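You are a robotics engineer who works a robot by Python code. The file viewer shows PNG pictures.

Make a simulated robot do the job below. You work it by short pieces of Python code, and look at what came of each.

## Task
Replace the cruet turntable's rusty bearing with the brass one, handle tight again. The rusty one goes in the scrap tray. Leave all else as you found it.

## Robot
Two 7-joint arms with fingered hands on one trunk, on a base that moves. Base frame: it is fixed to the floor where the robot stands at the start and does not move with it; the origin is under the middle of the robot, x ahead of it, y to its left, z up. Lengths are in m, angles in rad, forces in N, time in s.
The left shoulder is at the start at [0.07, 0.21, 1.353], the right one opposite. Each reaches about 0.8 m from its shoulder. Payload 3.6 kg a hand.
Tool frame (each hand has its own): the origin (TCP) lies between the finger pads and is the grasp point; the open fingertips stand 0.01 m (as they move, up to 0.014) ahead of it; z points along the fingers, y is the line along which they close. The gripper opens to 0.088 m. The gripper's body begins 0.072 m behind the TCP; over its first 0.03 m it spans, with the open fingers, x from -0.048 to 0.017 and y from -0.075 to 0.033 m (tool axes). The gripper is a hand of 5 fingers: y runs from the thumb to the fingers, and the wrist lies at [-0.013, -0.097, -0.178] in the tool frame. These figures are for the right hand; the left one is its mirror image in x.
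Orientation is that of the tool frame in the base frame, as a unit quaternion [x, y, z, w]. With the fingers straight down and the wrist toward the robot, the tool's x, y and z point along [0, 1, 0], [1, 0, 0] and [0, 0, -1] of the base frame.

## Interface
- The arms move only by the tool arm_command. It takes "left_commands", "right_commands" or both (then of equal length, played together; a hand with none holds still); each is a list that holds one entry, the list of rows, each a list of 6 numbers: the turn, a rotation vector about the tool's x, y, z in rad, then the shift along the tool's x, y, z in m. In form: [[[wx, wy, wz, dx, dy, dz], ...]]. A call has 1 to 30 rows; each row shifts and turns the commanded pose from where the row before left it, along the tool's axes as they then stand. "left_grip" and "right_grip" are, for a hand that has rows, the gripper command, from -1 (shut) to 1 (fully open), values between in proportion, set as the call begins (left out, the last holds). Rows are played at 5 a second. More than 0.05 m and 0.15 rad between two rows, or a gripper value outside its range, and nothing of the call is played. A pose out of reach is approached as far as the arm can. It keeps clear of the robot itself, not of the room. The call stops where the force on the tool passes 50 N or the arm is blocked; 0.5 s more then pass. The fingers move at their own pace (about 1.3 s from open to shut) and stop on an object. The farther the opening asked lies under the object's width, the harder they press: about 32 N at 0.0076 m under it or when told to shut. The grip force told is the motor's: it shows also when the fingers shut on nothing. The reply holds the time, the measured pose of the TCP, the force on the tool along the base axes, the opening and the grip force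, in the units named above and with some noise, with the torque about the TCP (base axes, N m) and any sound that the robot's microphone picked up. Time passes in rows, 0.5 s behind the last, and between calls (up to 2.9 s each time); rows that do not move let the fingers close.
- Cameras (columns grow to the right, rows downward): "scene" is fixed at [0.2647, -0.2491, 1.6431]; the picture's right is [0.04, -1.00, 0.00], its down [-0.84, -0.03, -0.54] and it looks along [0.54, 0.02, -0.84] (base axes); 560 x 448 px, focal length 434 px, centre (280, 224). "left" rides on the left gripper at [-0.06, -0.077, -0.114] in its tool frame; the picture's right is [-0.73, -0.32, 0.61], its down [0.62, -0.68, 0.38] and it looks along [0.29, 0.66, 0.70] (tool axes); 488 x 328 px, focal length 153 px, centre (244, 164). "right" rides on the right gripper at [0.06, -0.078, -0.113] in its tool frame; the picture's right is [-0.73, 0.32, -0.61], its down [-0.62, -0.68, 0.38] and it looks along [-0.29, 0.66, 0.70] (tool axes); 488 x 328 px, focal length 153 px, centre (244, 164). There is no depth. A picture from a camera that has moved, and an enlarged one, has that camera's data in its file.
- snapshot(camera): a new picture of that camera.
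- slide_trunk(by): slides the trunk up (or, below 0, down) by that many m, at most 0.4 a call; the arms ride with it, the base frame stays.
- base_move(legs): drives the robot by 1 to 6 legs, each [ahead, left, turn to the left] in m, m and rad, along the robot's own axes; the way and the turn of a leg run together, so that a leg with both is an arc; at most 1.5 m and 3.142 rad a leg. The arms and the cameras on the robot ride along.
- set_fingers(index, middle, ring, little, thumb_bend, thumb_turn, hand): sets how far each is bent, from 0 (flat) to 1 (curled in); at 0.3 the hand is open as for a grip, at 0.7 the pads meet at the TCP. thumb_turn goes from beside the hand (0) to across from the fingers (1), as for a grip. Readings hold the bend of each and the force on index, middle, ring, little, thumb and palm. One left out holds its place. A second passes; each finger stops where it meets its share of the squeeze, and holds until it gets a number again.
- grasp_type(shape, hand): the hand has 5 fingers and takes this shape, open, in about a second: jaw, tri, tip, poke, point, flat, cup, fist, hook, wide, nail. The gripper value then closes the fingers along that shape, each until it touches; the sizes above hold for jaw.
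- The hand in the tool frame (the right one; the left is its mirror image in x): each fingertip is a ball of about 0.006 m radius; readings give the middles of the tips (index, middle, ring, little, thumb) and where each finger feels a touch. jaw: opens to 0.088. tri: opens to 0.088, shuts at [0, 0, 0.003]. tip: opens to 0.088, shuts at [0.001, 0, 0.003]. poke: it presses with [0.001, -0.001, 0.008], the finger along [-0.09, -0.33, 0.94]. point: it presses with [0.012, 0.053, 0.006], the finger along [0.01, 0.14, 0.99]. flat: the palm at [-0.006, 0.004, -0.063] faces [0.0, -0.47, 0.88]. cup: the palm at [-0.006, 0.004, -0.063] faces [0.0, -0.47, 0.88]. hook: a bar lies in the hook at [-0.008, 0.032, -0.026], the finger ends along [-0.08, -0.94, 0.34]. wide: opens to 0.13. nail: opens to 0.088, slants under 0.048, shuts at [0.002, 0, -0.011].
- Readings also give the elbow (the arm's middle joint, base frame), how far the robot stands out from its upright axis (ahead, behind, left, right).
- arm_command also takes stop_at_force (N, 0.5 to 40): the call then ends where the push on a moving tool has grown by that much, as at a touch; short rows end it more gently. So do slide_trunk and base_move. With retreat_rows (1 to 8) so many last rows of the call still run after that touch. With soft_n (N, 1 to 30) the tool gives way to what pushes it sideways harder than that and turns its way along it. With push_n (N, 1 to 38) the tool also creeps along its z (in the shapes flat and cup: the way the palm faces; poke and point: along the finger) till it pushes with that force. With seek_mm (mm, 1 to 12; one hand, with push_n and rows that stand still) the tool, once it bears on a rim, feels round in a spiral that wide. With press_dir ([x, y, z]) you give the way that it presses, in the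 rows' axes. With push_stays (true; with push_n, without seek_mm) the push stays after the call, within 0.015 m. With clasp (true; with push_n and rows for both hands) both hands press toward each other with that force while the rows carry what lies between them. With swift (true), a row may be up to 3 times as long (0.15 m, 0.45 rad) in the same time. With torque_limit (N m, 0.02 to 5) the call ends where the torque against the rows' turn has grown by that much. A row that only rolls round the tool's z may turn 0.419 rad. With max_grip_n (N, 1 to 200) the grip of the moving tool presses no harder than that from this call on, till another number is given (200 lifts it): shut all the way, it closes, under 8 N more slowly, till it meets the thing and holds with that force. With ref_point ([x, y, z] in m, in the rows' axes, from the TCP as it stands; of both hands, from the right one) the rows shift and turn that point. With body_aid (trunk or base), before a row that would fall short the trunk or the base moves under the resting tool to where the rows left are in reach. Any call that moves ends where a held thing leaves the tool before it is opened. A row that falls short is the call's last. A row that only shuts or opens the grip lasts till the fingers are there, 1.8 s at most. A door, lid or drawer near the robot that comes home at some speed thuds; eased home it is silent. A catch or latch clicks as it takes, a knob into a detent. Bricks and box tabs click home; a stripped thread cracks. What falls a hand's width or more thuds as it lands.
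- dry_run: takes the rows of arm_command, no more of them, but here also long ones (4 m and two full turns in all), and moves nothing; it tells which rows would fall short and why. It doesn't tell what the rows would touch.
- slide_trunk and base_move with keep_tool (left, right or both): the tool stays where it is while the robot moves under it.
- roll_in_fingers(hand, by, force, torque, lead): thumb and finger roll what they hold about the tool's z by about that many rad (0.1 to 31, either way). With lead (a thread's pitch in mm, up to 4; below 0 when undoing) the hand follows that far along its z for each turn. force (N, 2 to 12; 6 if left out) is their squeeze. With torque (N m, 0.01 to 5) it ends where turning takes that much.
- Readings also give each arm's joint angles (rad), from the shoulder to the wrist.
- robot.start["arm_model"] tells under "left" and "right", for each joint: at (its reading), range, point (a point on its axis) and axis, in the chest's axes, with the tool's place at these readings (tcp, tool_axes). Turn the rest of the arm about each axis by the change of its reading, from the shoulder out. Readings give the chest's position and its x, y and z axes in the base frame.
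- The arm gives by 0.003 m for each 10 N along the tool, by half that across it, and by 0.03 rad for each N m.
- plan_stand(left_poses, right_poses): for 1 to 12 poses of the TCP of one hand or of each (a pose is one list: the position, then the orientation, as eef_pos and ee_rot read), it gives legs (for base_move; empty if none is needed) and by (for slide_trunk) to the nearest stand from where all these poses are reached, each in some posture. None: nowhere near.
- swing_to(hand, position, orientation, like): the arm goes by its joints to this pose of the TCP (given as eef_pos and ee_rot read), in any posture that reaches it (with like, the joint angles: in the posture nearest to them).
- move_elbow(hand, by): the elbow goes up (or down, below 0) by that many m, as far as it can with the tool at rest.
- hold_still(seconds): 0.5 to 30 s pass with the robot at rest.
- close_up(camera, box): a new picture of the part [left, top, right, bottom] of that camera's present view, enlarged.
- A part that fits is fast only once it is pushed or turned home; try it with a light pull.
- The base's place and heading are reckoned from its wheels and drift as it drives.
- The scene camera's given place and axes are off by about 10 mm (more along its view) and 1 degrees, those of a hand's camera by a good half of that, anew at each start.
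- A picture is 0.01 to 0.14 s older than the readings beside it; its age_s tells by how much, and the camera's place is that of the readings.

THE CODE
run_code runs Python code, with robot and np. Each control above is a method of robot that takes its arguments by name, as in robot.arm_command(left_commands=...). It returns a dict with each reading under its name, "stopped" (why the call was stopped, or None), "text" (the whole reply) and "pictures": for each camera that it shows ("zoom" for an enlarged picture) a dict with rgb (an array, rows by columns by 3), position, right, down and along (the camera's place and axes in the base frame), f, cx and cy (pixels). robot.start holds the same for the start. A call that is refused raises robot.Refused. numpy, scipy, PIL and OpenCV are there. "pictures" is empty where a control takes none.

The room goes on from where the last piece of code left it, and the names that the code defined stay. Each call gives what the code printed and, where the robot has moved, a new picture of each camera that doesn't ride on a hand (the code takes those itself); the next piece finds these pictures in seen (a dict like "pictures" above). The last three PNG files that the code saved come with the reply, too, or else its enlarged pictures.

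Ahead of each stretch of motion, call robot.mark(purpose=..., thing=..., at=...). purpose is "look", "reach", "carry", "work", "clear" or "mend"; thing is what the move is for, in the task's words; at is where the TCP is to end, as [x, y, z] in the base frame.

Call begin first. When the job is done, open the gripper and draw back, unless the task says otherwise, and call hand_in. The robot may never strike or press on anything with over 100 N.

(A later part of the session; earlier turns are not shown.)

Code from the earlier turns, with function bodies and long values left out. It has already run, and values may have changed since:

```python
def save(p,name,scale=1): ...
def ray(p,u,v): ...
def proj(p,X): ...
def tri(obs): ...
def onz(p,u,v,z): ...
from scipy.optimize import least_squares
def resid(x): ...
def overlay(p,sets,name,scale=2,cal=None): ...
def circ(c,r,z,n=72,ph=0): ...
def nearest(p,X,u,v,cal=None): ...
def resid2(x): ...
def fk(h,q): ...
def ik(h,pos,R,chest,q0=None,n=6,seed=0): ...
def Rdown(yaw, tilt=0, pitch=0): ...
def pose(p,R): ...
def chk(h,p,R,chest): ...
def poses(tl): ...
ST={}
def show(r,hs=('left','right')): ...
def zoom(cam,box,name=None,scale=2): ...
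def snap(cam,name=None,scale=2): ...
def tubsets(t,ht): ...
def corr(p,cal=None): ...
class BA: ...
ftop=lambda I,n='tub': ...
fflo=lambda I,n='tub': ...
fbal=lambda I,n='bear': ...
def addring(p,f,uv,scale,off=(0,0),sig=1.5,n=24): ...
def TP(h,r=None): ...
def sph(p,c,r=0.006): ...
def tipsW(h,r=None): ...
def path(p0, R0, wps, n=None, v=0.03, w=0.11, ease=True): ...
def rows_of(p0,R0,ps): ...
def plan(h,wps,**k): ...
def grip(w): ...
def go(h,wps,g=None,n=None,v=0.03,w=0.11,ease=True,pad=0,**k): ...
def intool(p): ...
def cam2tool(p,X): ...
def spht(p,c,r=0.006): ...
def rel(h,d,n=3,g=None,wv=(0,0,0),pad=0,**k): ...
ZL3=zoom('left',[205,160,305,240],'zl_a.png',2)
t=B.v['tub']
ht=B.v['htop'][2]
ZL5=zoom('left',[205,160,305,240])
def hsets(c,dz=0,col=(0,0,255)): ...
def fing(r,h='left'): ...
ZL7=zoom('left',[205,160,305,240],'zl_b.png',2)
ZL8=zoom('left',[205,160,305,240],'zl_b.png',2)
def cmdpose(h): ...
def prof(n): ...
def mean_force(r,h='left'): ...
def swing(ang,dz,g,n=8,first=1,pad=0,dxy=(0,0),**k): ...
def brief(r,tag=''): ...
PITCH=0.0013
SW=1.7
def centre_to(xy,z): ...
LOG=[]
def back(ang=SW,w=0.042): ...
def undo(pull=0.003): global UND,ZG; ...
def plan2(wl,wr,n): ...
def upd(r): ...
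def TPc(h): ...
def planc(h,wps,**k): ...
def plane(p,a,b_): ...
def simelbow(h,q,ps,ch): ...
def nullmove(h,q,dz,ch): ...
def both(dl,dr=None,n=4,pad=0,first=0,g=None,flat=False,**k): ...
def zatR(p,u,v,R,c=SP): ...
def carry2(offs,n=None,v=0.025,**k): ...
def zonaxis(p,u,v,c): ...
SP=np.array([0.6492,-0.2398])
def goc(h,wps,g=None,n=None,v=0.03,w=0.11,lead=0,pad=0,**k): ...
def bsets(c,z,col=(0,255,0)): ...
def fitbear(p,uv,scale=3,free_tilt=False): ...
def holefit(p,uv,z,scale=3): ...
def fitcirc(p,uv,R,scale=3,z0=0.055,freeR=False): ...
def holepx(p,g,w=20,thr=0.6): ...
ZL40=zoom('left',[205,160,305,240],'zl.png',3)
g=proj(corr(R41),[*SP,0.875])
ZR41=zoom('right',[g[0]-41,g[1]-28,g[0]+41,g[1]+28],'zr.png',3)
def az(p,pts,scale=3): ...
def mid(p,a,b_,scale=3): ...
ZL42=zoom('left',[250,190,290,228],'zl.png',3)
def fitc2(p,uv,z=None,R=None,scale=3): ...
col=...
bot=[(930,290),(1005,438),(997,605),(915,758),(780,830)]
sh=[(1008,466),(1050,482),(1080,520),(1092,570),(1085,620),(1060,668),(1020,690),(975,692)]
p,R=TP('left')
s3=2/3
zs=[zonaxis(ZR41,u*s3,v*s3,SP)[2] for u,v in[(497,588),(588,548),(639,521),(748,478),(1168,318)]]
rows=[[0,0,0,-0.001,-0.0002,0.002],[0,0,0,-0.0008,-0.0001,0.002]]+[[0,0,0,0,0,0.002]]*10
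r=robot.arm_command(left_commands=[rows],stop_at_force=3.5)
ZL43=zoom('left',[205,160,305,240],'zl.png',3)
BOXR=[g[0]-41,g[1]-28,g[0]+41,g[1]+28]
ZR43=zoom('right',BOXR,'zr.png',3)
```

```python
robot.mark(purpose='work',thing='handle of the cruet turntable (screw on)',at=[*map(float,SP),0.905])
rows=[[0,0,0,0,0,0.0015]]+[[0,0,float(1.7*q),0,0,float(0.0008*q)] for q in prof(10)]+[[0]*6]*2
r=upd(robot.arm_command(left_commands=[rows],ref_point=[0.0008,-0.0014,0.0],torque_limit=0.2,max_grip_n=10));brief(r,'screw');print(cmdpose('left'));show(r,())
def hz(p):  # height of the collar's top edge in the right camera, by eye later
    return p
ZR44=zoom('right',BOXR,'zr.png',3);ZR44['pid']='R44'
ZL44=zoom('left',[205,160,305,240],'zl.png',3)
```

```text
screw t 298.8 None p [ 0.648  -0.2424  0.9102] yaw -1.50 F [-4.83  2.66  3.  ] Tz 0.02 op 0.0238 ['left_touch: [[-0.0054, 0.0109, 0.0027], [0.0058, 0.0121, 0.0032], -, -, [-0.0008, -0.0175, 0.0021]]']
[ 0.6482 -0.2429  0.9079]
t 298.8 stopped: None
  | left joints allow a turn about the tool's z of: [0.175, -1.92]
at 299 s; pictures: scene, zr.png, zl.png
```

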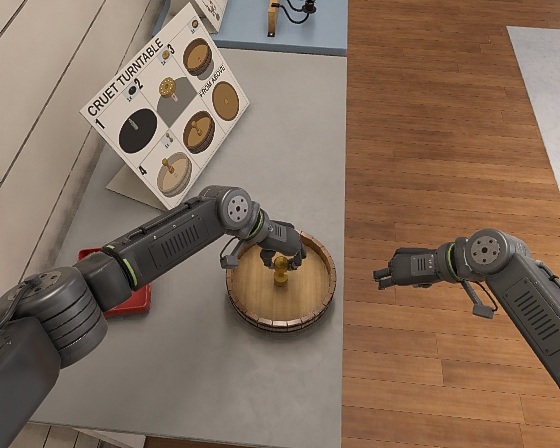

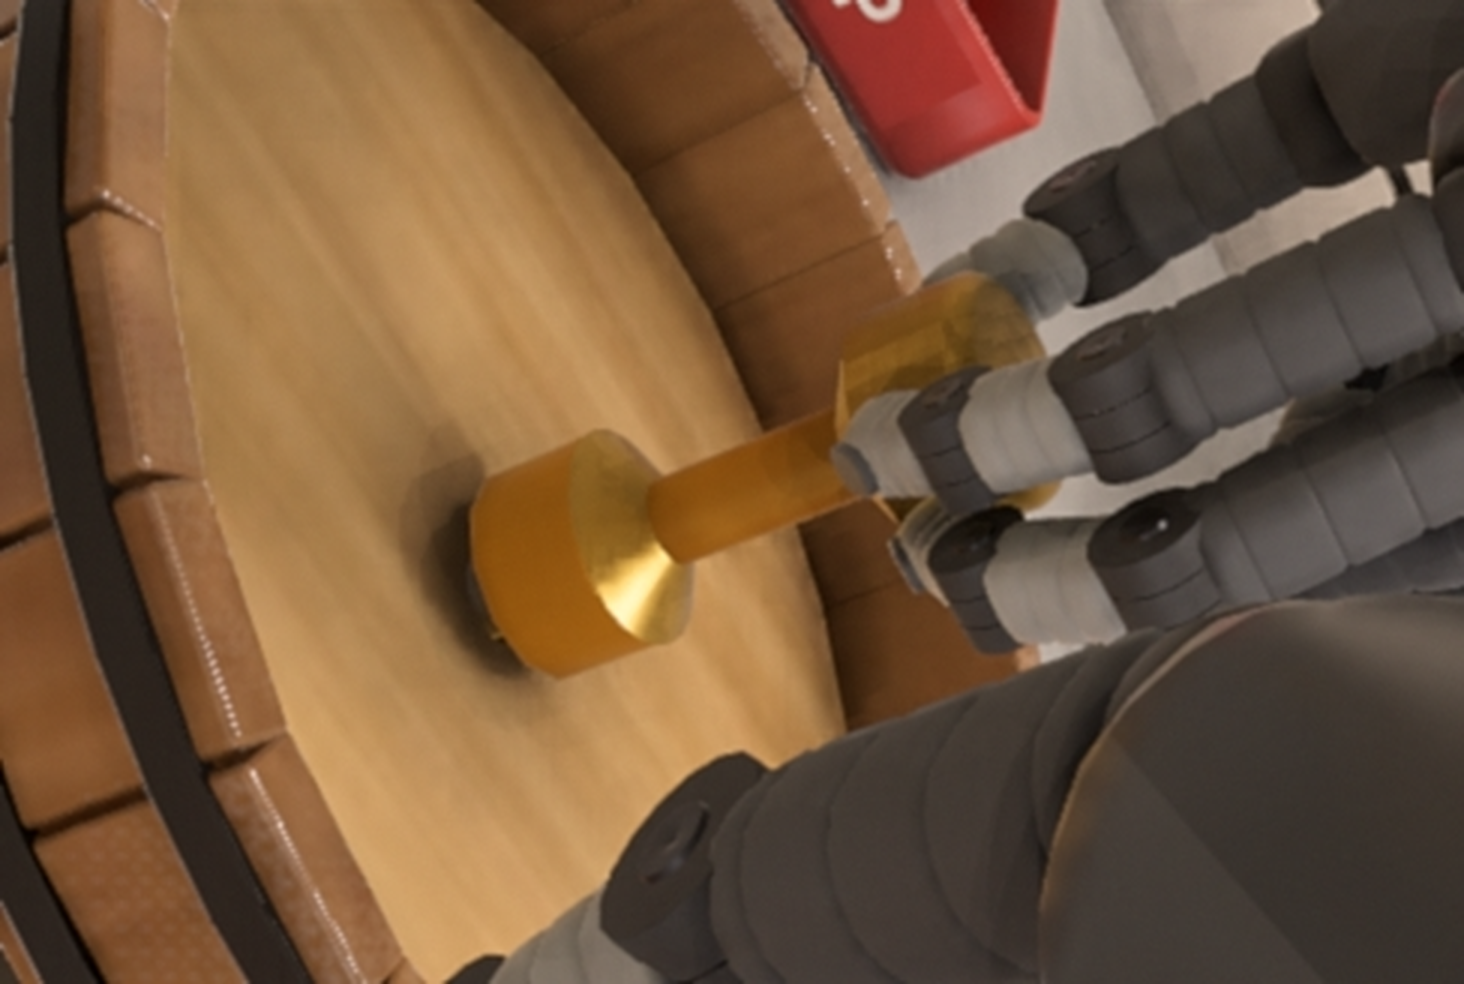

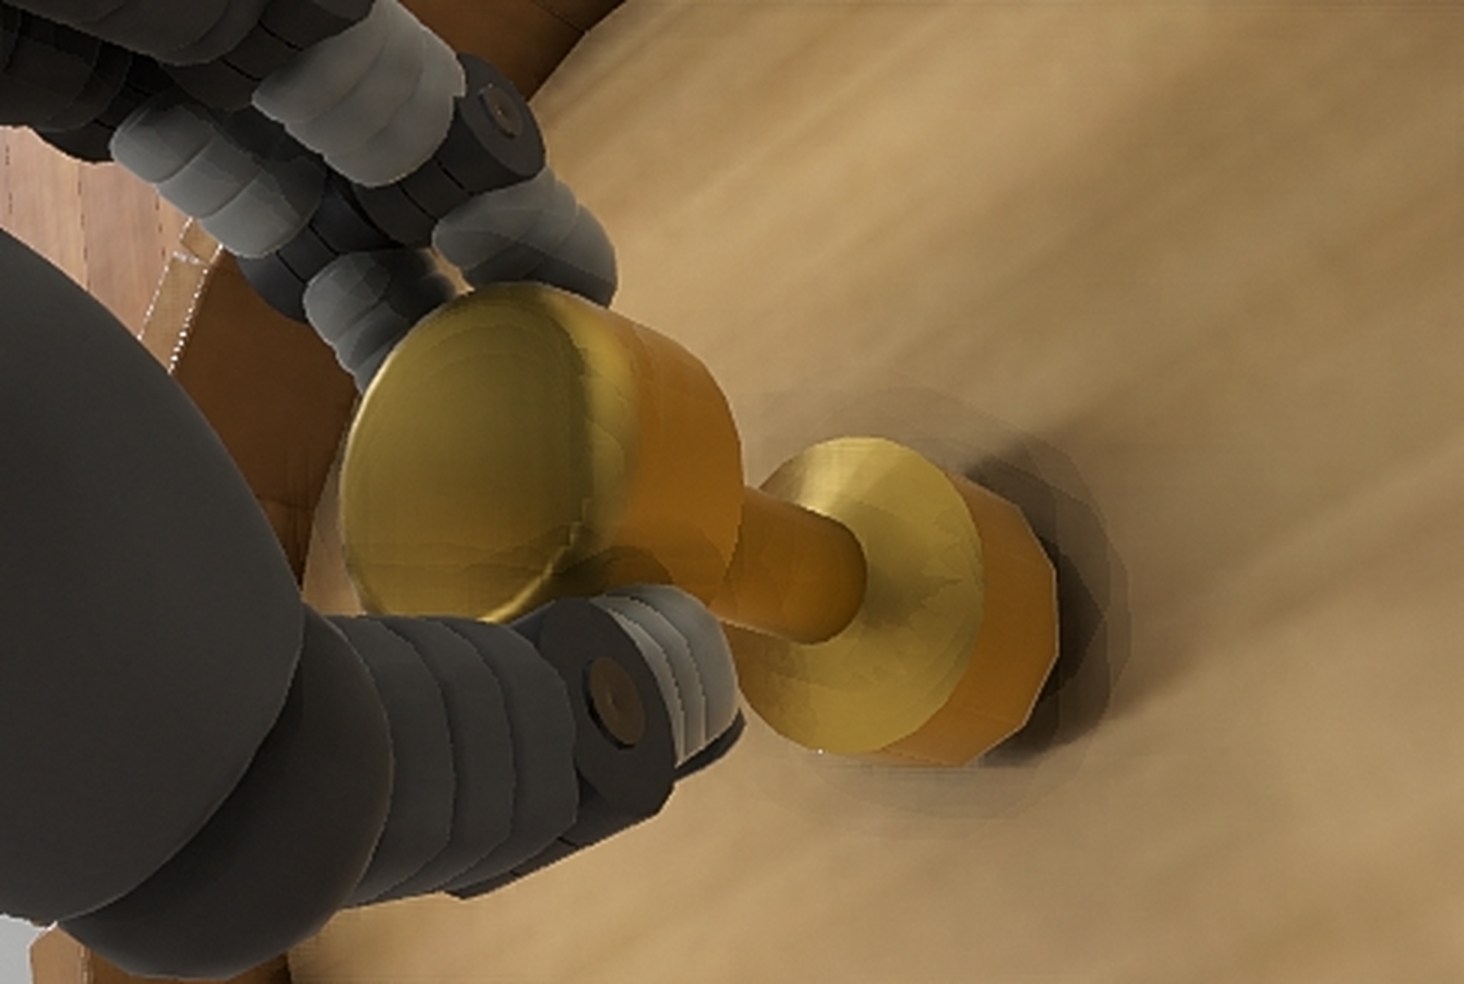

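```python
HX=np.array([0.6492,-0.2402]);ZG=0.9097;SCR=1.7;LOG2=[]
def back2(ang=-SW,w=0.040):
    dxy,dz=centre_to(HX,ZG)
    if np.linalg.norm(dxy)<0.0006: dxy=np.zeros(2)
    r=swing(ang,dz,grip(w),dxy=dxy);brief(r,'back');return r
def screw(tl=0.15):
    global SCR,ZG
    lead=PITCH*SW/6.283
    r=swing(SW,-lead-0.0008,-1,n=9,pad=2,max_grip_n=10,torque_limit=tl);brief(r,'screw')
    p,R=TP('left');a=0.2-np.arctan2(R[1,1],R[0,1]);SCR+=a;ZG-=lead*a/SW
    LOG2.append((SCR,zoom('right',BOXR)));return r
for i in range(4):
    back2();r=screw()
    if r['stopped'] or abs(r['left_torque'][2])>0.11: break
save(LOG2[-1][1],'zr.png',3);print(SCR/6.283,ZG,cmdpose('left'),r['left_elbow'])
ZL45=zoom('left',[205,160,305,240],'zl.png',3)
```

```text
back t 302.4 None p [ 0.6478 -0.2412  0.9093] yaw 0.21 F [ 0.3  0.  -0.6] Tz 0.0 op 0.04 []
screw t 305.9 None p [ 0.6492 -0.2412  0.9085] yaw -1.50 F [-0.75 -0.84  3.12] Tz 0.04 op 0.0226 ['left_touch: [[-0.0061, 0.0141, 0.0032], [0.0061, 0.0135, 0.0036], -, -, [-0.0002, -0.0147, 0.0026]]']
back t 309.2 None p [ 0.6495 -0.2403  0.9099] yaw 0.20 F [-0.2  0.4 -0.5] Tz -0.03 op 0.0397 []
screw t 312.6 None p [ 0.6488 -0.2413  0.9087] yaw -1.49 F [ 0.93 -0.2   1.69] Tz 0.0 op 0.022 ['left_touch: [[-0.0062, 0.0126, 0.0047], [0.0062, 0.0137, 0.0033], -, -, [-0.0007, -0.0154, 0.0027]]']
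back t 316.1 None p [ 0.6495 -0.24    0.909 ] yaw 0.20 F [-0.3  0.1  0.2] Tz 0.01 op 0.039 []
screw t 319.1 None p [ 0.6496 -0.2408  0.908 ] yaw -1.49 F [ 1.84 -1.6   0.61] Tz 0.05 op 0.0195 ['left_touch: [[-0.0073, 0.0136, 0.0031], [0.0067, 0.0143, 0.0032], -, -, [-0.0002, -0.0151, 0.0023]]']
back t 322.4 None p [ 0.6481 -0.2408  0.9097] yaw 0.20 F [-0.4 -0.6 -0.1] Tz 0.03 op 0.0398 []
screw t 325.8 None p [ 0.6484 -0.2414  0.9079] yaw -1.49 F [-0.65 -0.87  0.03] Tz 0.05 op 0.0232 ['left_touch: [[-0.0064, 0.0138, 0.0033], [0.0052, 0.0147, 0.0026], -, -, [-0.001, -0.0141, 0.002]]']
1.3498370641065527 0.908296954614688 [ 0.6493 -0.2398  0.9069] [0.4311, 0.0227, 1.1881]
at 326 s; pictures: scene, zr.png, zl.png
```

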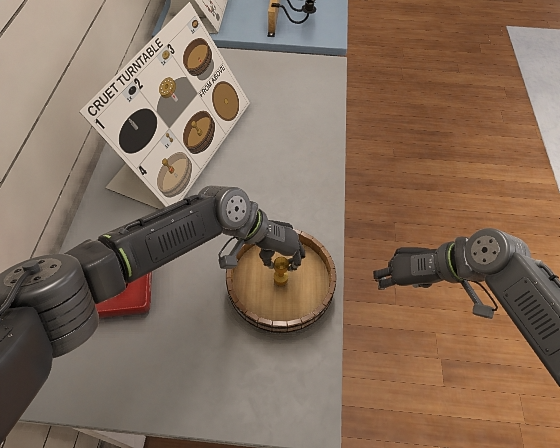

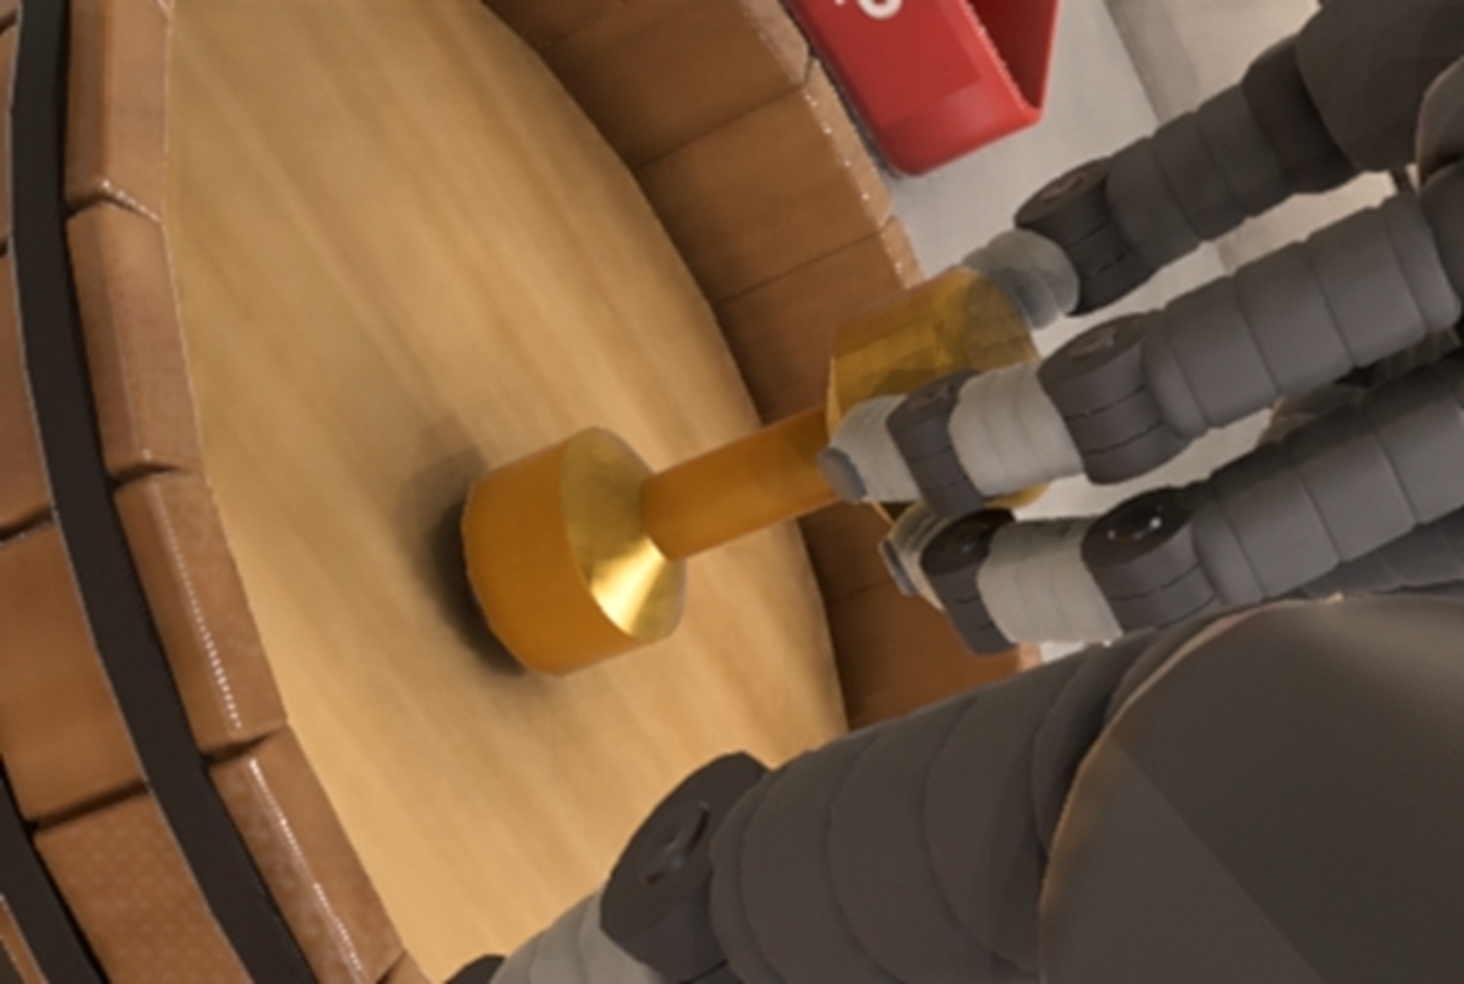

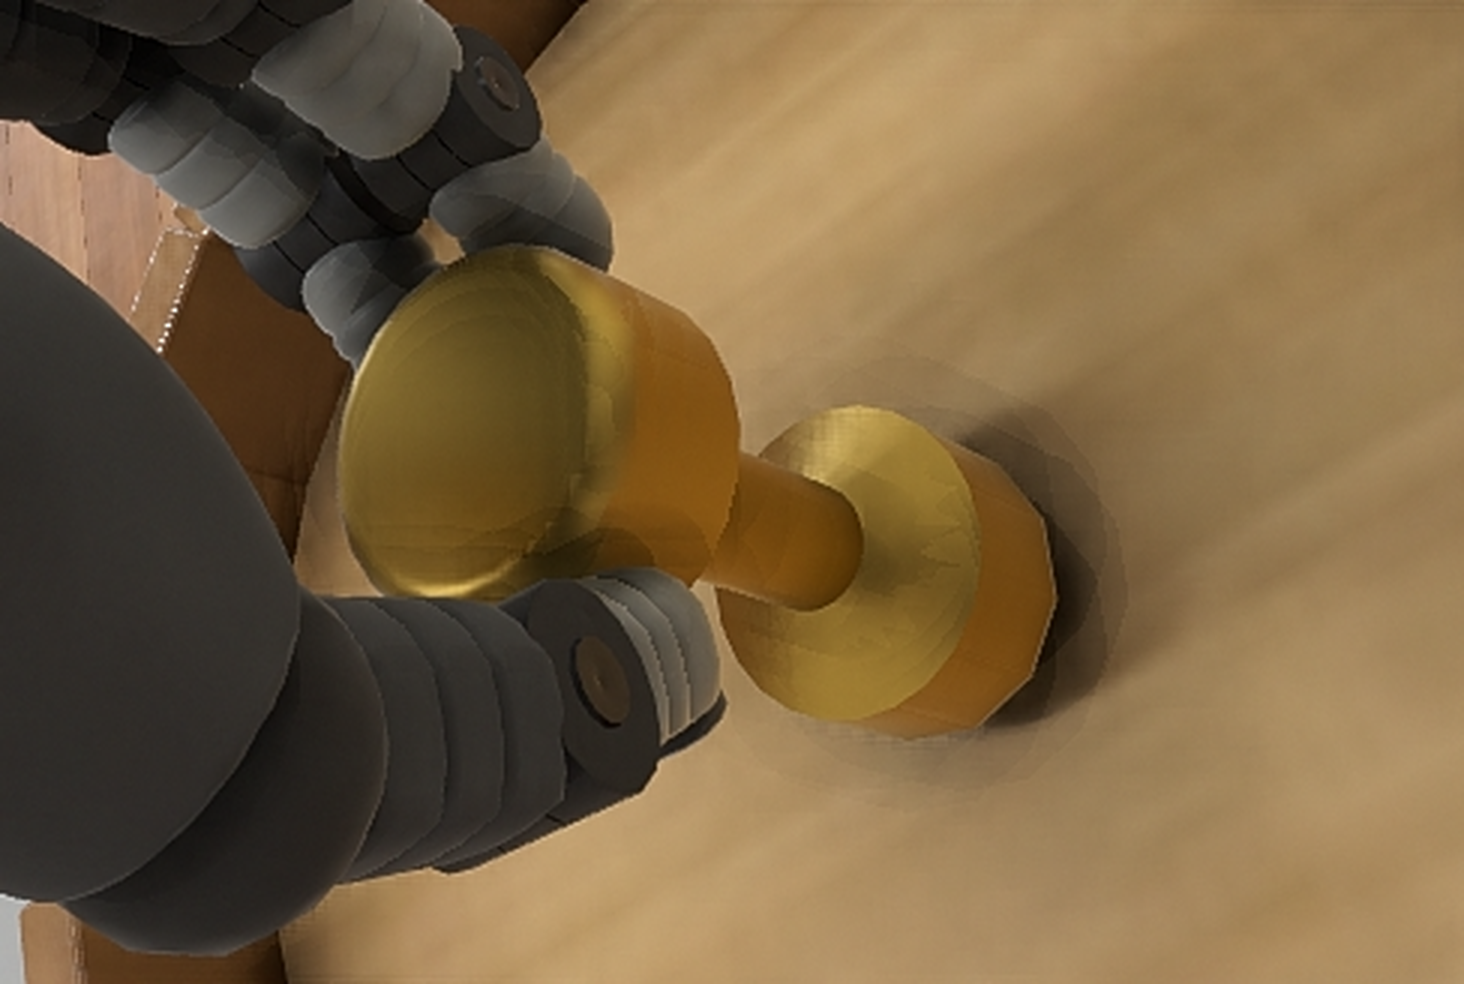

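```python
HX=np.array([0.6492,-0.2406])
for i in range(13):
    back2();r=screw()
    if r['stopped'] or abs(r['left_torque'][2])>0.11: break
show(r,('left',));fing(r)
save(LOG2[-1][1],'zr.png',3);print(SCR/6.283,ZG,cmdpose('left'),r['left_elbow'])
ZL46=zoom('left',[205,160,305,240],'zl.png',3);ZL46['pid']='L46'
```

```text
back t 329.2 None p [ 0.6494 -0.2419  0.9085] yaw 0.21 F [ 0.5  0.2 -0.2] Tz -0.01 op 0.0395 []
screw t 332.7 None p [ 0.6482 -0.2403  0.9085] yaw -1.50 F [0.33 0.47 2.66] Tz 0.04 op 0.023 ['left_touch: [[-0.0056, 0.014, 0.0032], [0.0064, 0.0128, 0.003], -, -, [-0.0012, -0.0148, 0.002]]']
back t 336.3 None p [ 0.6481 -0.2399  0.9089] yaw 0.21 F [-0.3  0.  -0.3] Tz 0.0 op 0.0388 []
screw t 339.8 None p [ 0.6484 -0.2408  0.907 ] yaw -1.49 F [-0.44 -0.47  0.  ] Tz 0.0 op 0.0237 ['left_touch: [[-0.0061, 0.0134, 0.0024], [0.0063, 0.0133, 0.003], -, -, [-0.002, -0.0151, 0.002]]']
back t 342.9 None p [ 0.6495 -0.2407  0.9087] yaw 0.20 F [-0.4  0.1  0.5] Tz 0.0 op 0.0397 []
screw t 346.3 None p [ 0.6503 -0.2409  0.9076] yaw -1.50 F [0.47 0.12 2.57] Tz 0.04 op 0.0231 ['left_touch: [[-0.0074, 0.0138, 0.0017], [0.0063, 0.0135, 0.0029], -, -, [-0.001, -0.0145, 0.0018]]']
back t 349.8 None p [ 0.6491 -0.2405  0.907 ] yaw 0.20 F [-0.5  0.1  0.2] Tz -0.03 op 0.0396 []
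screw t 353.2 None p [ 0.6496 -0.2417  0.9061] yaw -1.50 F [-0.87 -0.97  1.61] Tz 0.05 op 0.0219 ['left_touch: [[-0.0054, 0.0139, 0.004], [0.0068, 0.0128, 0.003], -, -, [-0.001, -0.0151, 0.0029]]']
back t 356.7 None p [ 0.6486 -0.2398  0.9063] yaw 0.20 F [-0.5  0.9  0.1] Tz -0.01 op 0.0398 []
screw t 360.3 None p [ 0.6488 -0.2411  0.9059] yaw -1.50 F [-1.14  0.28  0.51] Tz 0.04 op 0.0219 ['left_touch: [[-0.0047, 0.0144, 0.0038], [0.0057, 0.0134, 0.0035], -, -, [-0.0004, -0.0144, 0.0015]]']
back t 363.7 None p [ 0.6483 -0.2415  0.907 ] yaw 0.20 F [-0.3 -0.7  0.1] Tz -0.01 op 0.0395 []
screw t 366.8 None p [ 0.6487 -0.2412  0.9063] yaw -1.49 F [-2.15  1.16  2.2 ] Tz 0.02 op 0.0221 ['left_touch: [[-0.0055, 0.0133, 0.0024], [0.0058, 0.0146, 0.0025], -, -, [-0.0003, -0.014, 0.003]]']
back t 370.2 None p [ 0.6473 -0.2417  0.9057] yaw 0.21 F [ 0.2 -0.4 -0.7] Tz 0.01 op 0.0396 []
screw t 373.8 None p [ 0.6496 -0.2401  0.9065] yaw -1.50 F [0.75 0.28 0.29] Tz 0.05 op 0.0217 ['left_touch: [[-0.0062, 0.0144, 0.0029], [0.0056, 0.0133, 0.0034], -, -, [-0.0004, -0.0148, 0.0033]]']
back t 377.2 None p [ 0.6494 -0.2412  0.9067] yaw 0.21 F [-0.3  0.7 -0.3] Tz 0.04 op 0.0399 []
screw t 380.6 None p [ 0.6516 -0.2402  0.9058] yaw -1.50 F [ 0.93 -0.82  1.04] Tz -0.01 op 0.0217 ['left_touch: [[-0.0069, 0.0126, 0.0038], [0.0051, 0.0129, 0.0036], -, -, [-0.0012, -0.015, 0.0035]]']
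back t 383.9 None p [ 0.6492 -0.2407  0.905 ] yaw 0.20 F [-0.1 -0.3 -0.4] Tz -0.04 op 0.04 []
screw t 387.4 None p [ 0.6495 -0.2411  0.9046] yaw -1.50 F [-1.26 -0.09  1.75] Tz 0.01 op 0.0215 ['left_touch: [[-0.0058, 0.0132, 0.0036], [0.005, 0.012, 0.0027], -, -, [-0.0011, -0.0147, 0.0034]]']
back t 390.8 None p [ 0.649  -0.2419  0.9077] yaw 0.20 F [-0.1 -0.1  0. ] Tz -0.02 op 0.0404 []
screw t 394.3 None p [ 0.6496 -0.2409  0.9056] yaw -1.50 F [-3.35 -0.16  1.68] Tz 0.01 op 0.0235 ['left_touch: [[-0.0056, 0.0146, 0.0033], [0.0059, 0.0141, 0.0028], -, -, [-0.0009, -0.0145, 0.0022]]']
back t 397.6 None p [ 0.6496 -0.2405  0.9059] yaw 0.20 F [-0.5 -0.2  0. ] Tz -0.01 op 0.039 []
screw t 400.0 stopped in row 7 (left hand): the torque grew by the amount asked; the commanded pose is now the measured one p [ 0.6483 -0.2437  0.9039] yaw -0.71 F [-0.6 -2.7  0.4] Tz 0.12 op 0.0221 ['left_touch: [[-0.005, 0.0123, 0.0029], [0.0075, 0.0141, 0.0037], -, -, [-0.0017, -0.0147, 0.0022]]']
t 400.0 stopped: stopped in row 7 (left hand): the torque grew by the amount asked; the commanded pose is now the measured one
left pos [0.6483, -0.2437, 0.9039] rot [0.909, 0.417, 0.0, -0.002] F [-0.6, -2.7, 0.4] T [-0.01, -0.02, 0.12] open 0.0221 grip 10.1
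  | left joints allow a turn about the tool's z of: [0.175, -1.571]
  | stopped in row 7 (left hand): the torque grew by the amount asked; the commanded pose is now the measured one
  tips [[-0.0083, 0.0145, 0.0034], [0.008, 0.0169, 0.0036], [0.0207, -0.0038, -0.0544], [0.0315, -0.0042, -0.0592], [-0.0027, -0.0178, 0.0022]] ff [4.1, 7.0, 0.0, 0.0, 10.4, 0.0] ['left_touch: [[-0.005, 0.0123, 0.0029], [0.0075, 0.0141, 0.0037], -, -, [-0.0017, -0.0147, 0.0022]]']
4.197224153793205 0.9045953513980953 [ 0.6479 -0.2415  0.9039] [0.4531, 0.0439, 1.2357]
at 400 s; pictures: scene, zr.png, zl.png
```

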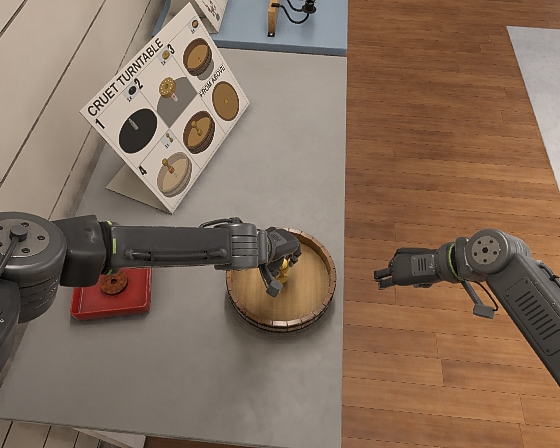

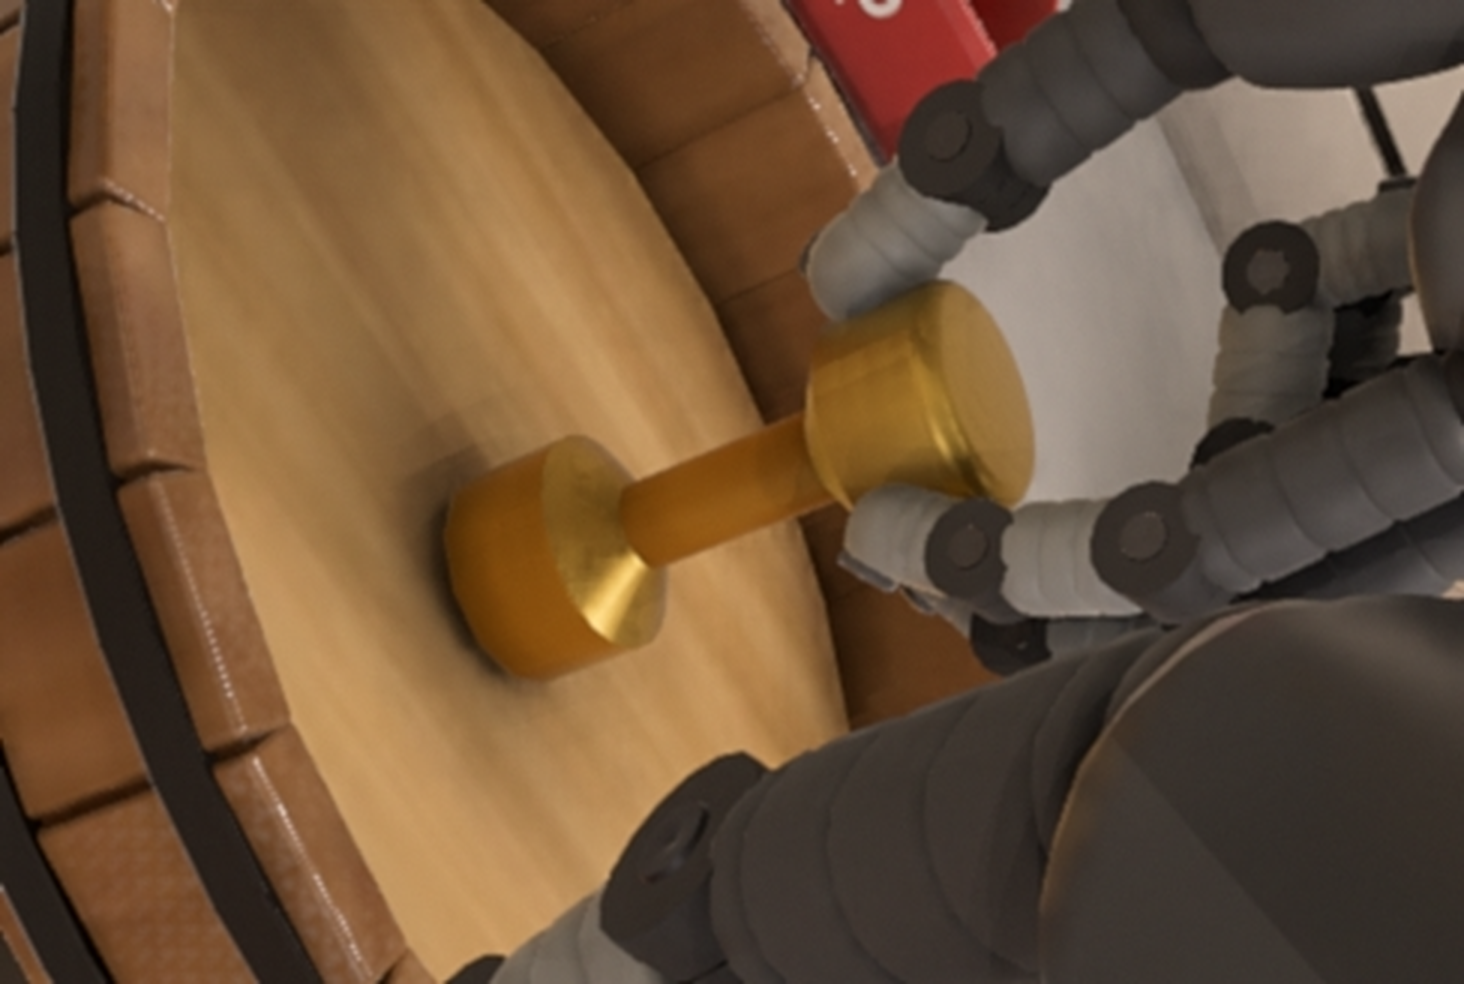

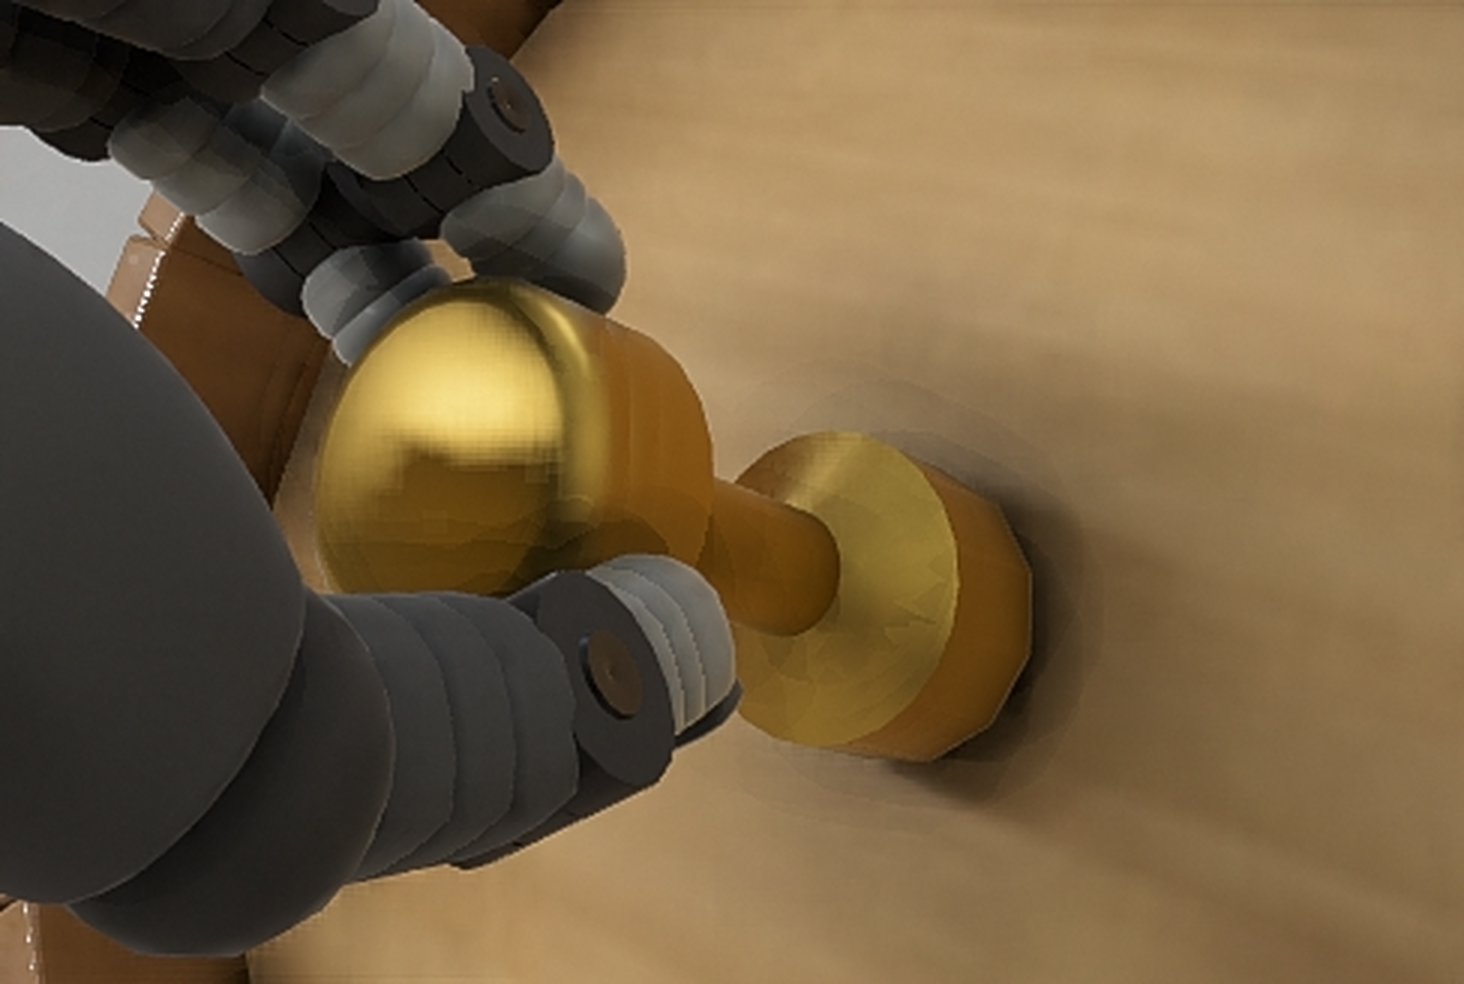

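```python
def phase(p,uv,z=0.0665):
    q=corr(intool(p));P=np.array([(lambda o,d:o+d*(z-o[2])/d[2])(*ray(q,u/3,v/3)) for u,v in uv])
    def f(x):
        a=x[2]+np.arange(12)*np.pi/6;V=x[:2]+0.0149*np.stack([np.cos(a),np.sin(a)],1)
        return (V[np.argmin(np.linalg.norm(V[None]-P[:,None,:2],axis=2),1)]-P[:,:2]).ravel()
    c0=fitc2(p,uv,z=z)[0][:2]
    s=min((least_squares(f,[*c0,a]) for a in np.arange(6)*0.087),key=lambda s:s.cost)
    Rw=np.stack([corr(p)[k] for k in('right','down','along')],1)@np.stack([q[k] for k in('right','down','along')],1).T
    d=Rw@np.array([np.cos(s.x[2]),np.sin(s.x[2]),0]);return round(float(np.degrees(np.arctan2(d[1],d[0]))%30),1),s.x[:2].round(4),round(float(np.sqrt(s.cost))*1000,2)
print('orig',phase(ZL5,[(1050,520),(1070,600),(1055,690),(1000,748)]),phase(ZL3,[(1040,505),(1058,585),(1043,675),(990,725)]))
print('undo steps',phase(ZL7,np.array([(668,328),(695,375),(697,432),(675,480),(638,506)])*1.5),phase(ZL8,np.array([(700,335),(718,385),(712,440),(685,485),(640,505)])*1.5))
print('now',phase(ZL46,[(997,500),(1031,572),(1030,655),(993,728),(930,762)]))
ZG=0.9047;HX=np.array([0.6491,-0.2405])
back2(-0.85)
r=upd(robot.arm_command(left_commands=[[[0]*6]+[[0,0,0.05,0,0,0]]*6+[[0]*6]*2],left_grip=-1,max_grip_n=19,torque_limit=0.36));show(r,('left',));fing(r)
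ZL47=zoom('left',[205,160,305,240],'zl.png',3);ZL47['pid']='L47'
```

```text
orig (1.7, array([ 0.0002, -0.0015]), 0.93) (0.9, array([0.0003, 0.0006]), 0.87)
undo steps (2.9, array([ 0.0023, -0.0006]), 0.83) (3.9, array([-0.0009, -0.0014]), 0.48)
now (2.2, array([0.0035, 0.0003]), 0.68)
back t 403.2 None p [ 0.6492 -0.2405  0.9056] yaw 0.14 F [-0.6  0.4  0.3] Tz 0.0 op 0.0393 []
t 406.3 stopped: None
left pos [0.6491, -0.24, 0.9052] rot [0.762, 0.647, 0.006, -0.004] F [1.3, 2.3, 0.8] T [0.02, -0.08, 0.25] open 0.0195 grip 19.6
  | left joints allow a turn about the tool's z of: [0.698, -1.047]
  tips [[-0.0074, 0.0151, 0.0033], [0.0093, 0.0142, 0.0029], [0.0206, -0.0044, -0.0552], [0.0304, -0.0051, -0.0594], [-0.0055, -0.0176, 0.0025]] ff [9.7, 12.4, 0.1, 0.0, 20.6, 0.0] ['left_mean force: [1.42, 2.01, 0.01]', 'left_touch: [[-0.0065, 0.0129, 0.0029], [0.0073, 0.0119, 0.0042], -, -, [-0.0032, -0.0142, 0.002]]']
at 406 s; pictures: scene, zl.png
```

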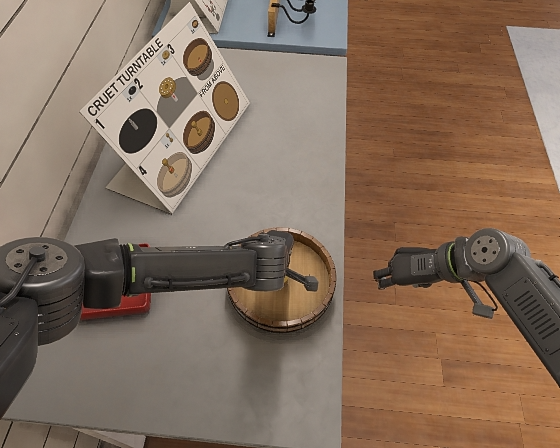

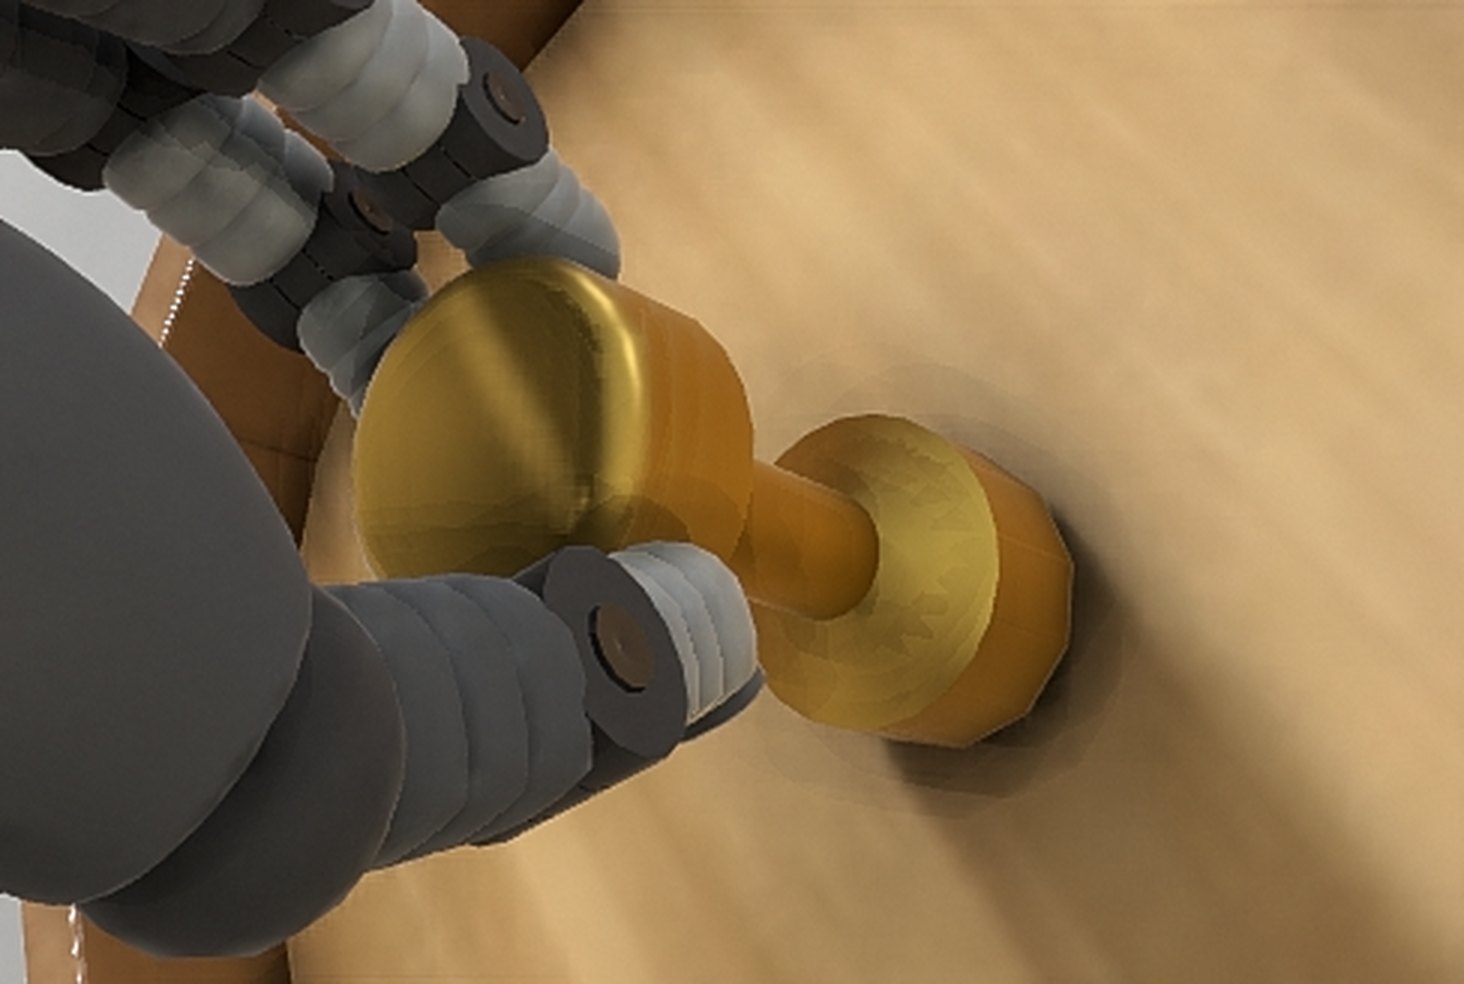

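```python
print('phase',phase(ZL47,[(1038,490),(1073,562),(1070,640),(1032,712),(968,746)]))
r=upd(robot.arm_command(left_commands=[[[0,0,0.04,0,0,0]]*6+[[0]*6]*2],max_grip_n=19,torque_limit=0.2));show(r,('left',));fing(r)
ZL48=zoom('left',[205,160,305,240],'zl.png',3);ZL48['pid']='L48'
```

```text
phase (2.4, array([-0.001 , -0.0007]), 0.3)
t 408.8 stopped: None
left pos [0.651, -0.2412, 0.9061] rot [0.83, 0.557, 0.003, -0.003] F [2.2, 2.9, -0.4] T [0.04, -0.03, 0.46] open 0.0191 grip 18.9
  | left joints allow a turn about the tool's z of: [0.524, -1.222]
  tips [[-0.0074, 0.0151, 0.0033], [0.0063, 0.015, 0.0041], [0.0206, -0.0044, -0.0552], [0.0304, -0.0051, -0.0594], [-0.0033, -0.0195, 0.0016]] ff [9.3, 14.2, 0.0, 0.0, 20.3, 0.0] ['left_mean force: [2.15, 2.55, 0.16]', 'left_touch: [[-0.0063, 0.0135, 0.0035], [0.0059, 0.0122, 0.0038], -, -, [-0.0017, -0.0164, 0.0022]]']
at 409 s; pictures: scene, zl.png
```

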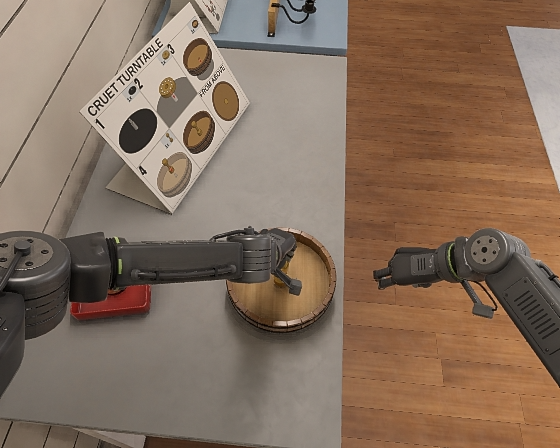

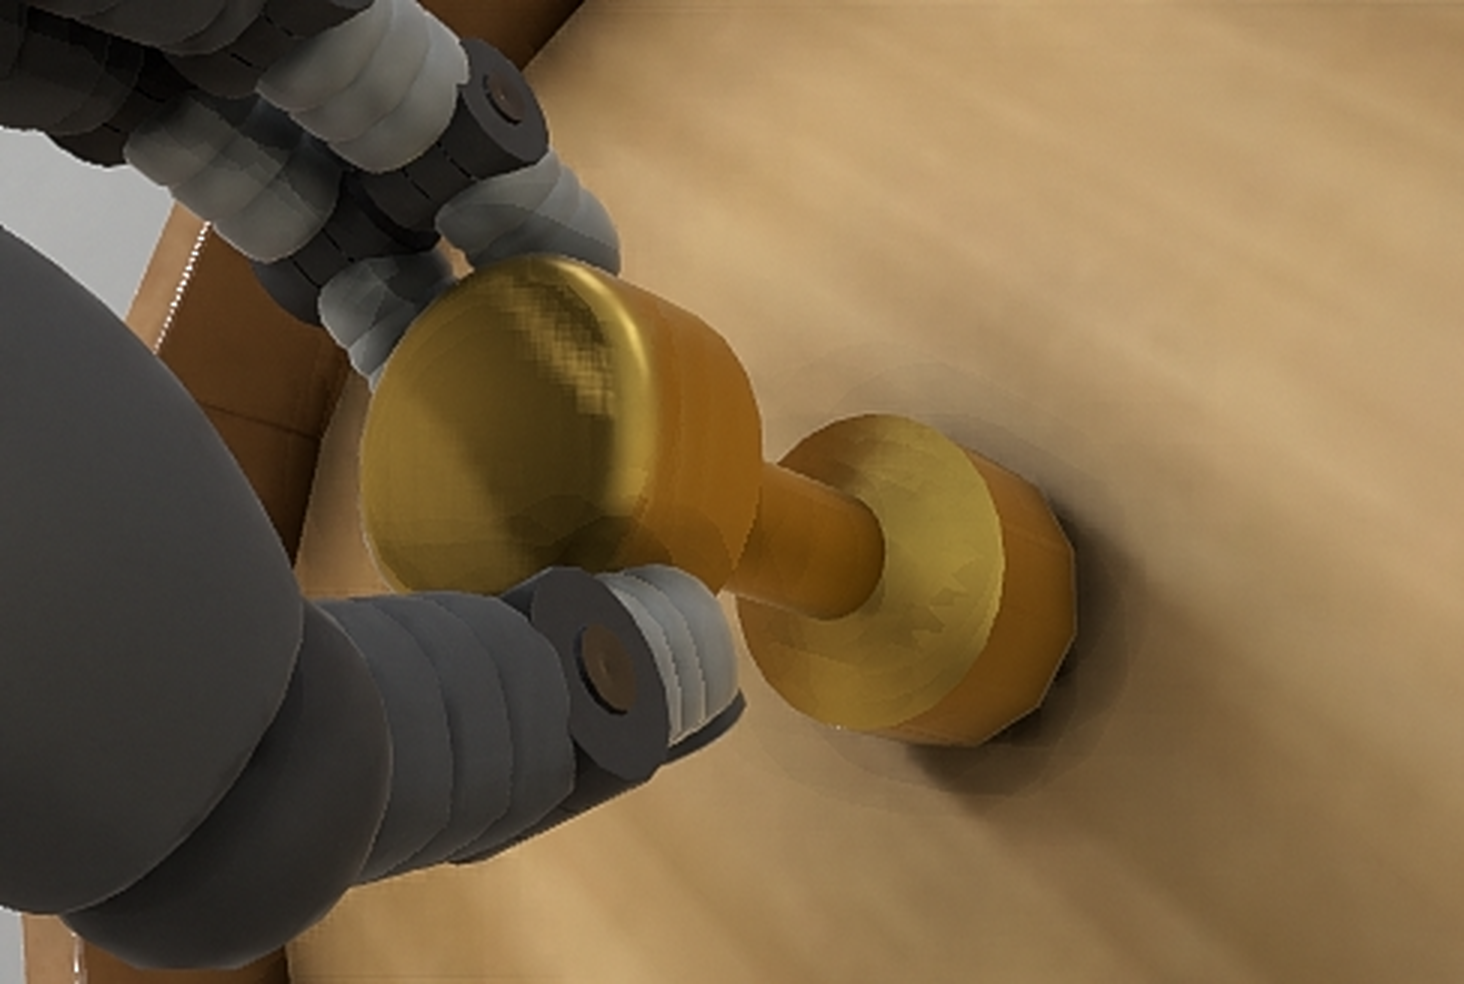

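```python
print('phase',phase(ZL48,[(1040,486),(1074,553),(1075,632),(1040,707),(975,745)]))
ch=np.array(ST['chest position']);p0,R0=TP('left');RE=Rdown(-0.4)
E=np.array([0.57,-0.15,0.985]);w_=[([p0[0],p0[1],0.945],RE),(E,RE)]
e,qq=simelbow('left',ST['left_joint angles'],path(p0,R0,w_,n=8),ch);print(e[e[:,1].argmax()],qq);assert e[:,1].max()<0.2
robot.mark(purpose='clear',thing='handle of the cruet turntable',at=[*map(float,E)])
r=upd(robot.arm_command(left_commands=[[[0]*6]],left_grip=grip(0.07),max_grip_n=200));brief(r,'open')
r=goc('left',w_,g=1.0,v=0.028);print(r['right_opening'])
ZS50=zoom('scene',[215,220,345,340]);overlay(ZS50,tubsets(t,ht),'zs.png',2)
ZS51=zoom('scene',[60,230,170,420],'zt.png')
ZR50=zoom('right',BOXR,'zr.png',3)
```

```text
phase (21.2, array([-0.0014, -0.0008]), 0.3)
[0.4231 0.1677 1.2614] [ 1.2703  0.601  -1.8444  1.9408  0.5042 -1.0104  1.3256]
open t 410.6 None p [ 0.6488 -0.2415  0.9058] yaw -0.40 F [0.91 0.78 0.03] Tz -0.01 op 0.0723 []
t 412.9 stopped: None
left pos [0.5687, -0.1517, 0.9848] rot [0.834, 0.552, 0.002, -0.002] F [0.3, -0.3, 0.9] T [0.0, 0.0, 0.02] open 0.0821 grip 0.0
  | left joints allow a turn about the tool's z of: [0.698, -2.269]
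  cmd [ 0.5701 -0.1496  0.9849] elbow [0.4184, 0.1691, 1.2588] rot err [ 0.0055 -0.0011 -0.0014]
0.0469
at 413 s; pictures: scene, zs.png, zt.png, zr.png
```

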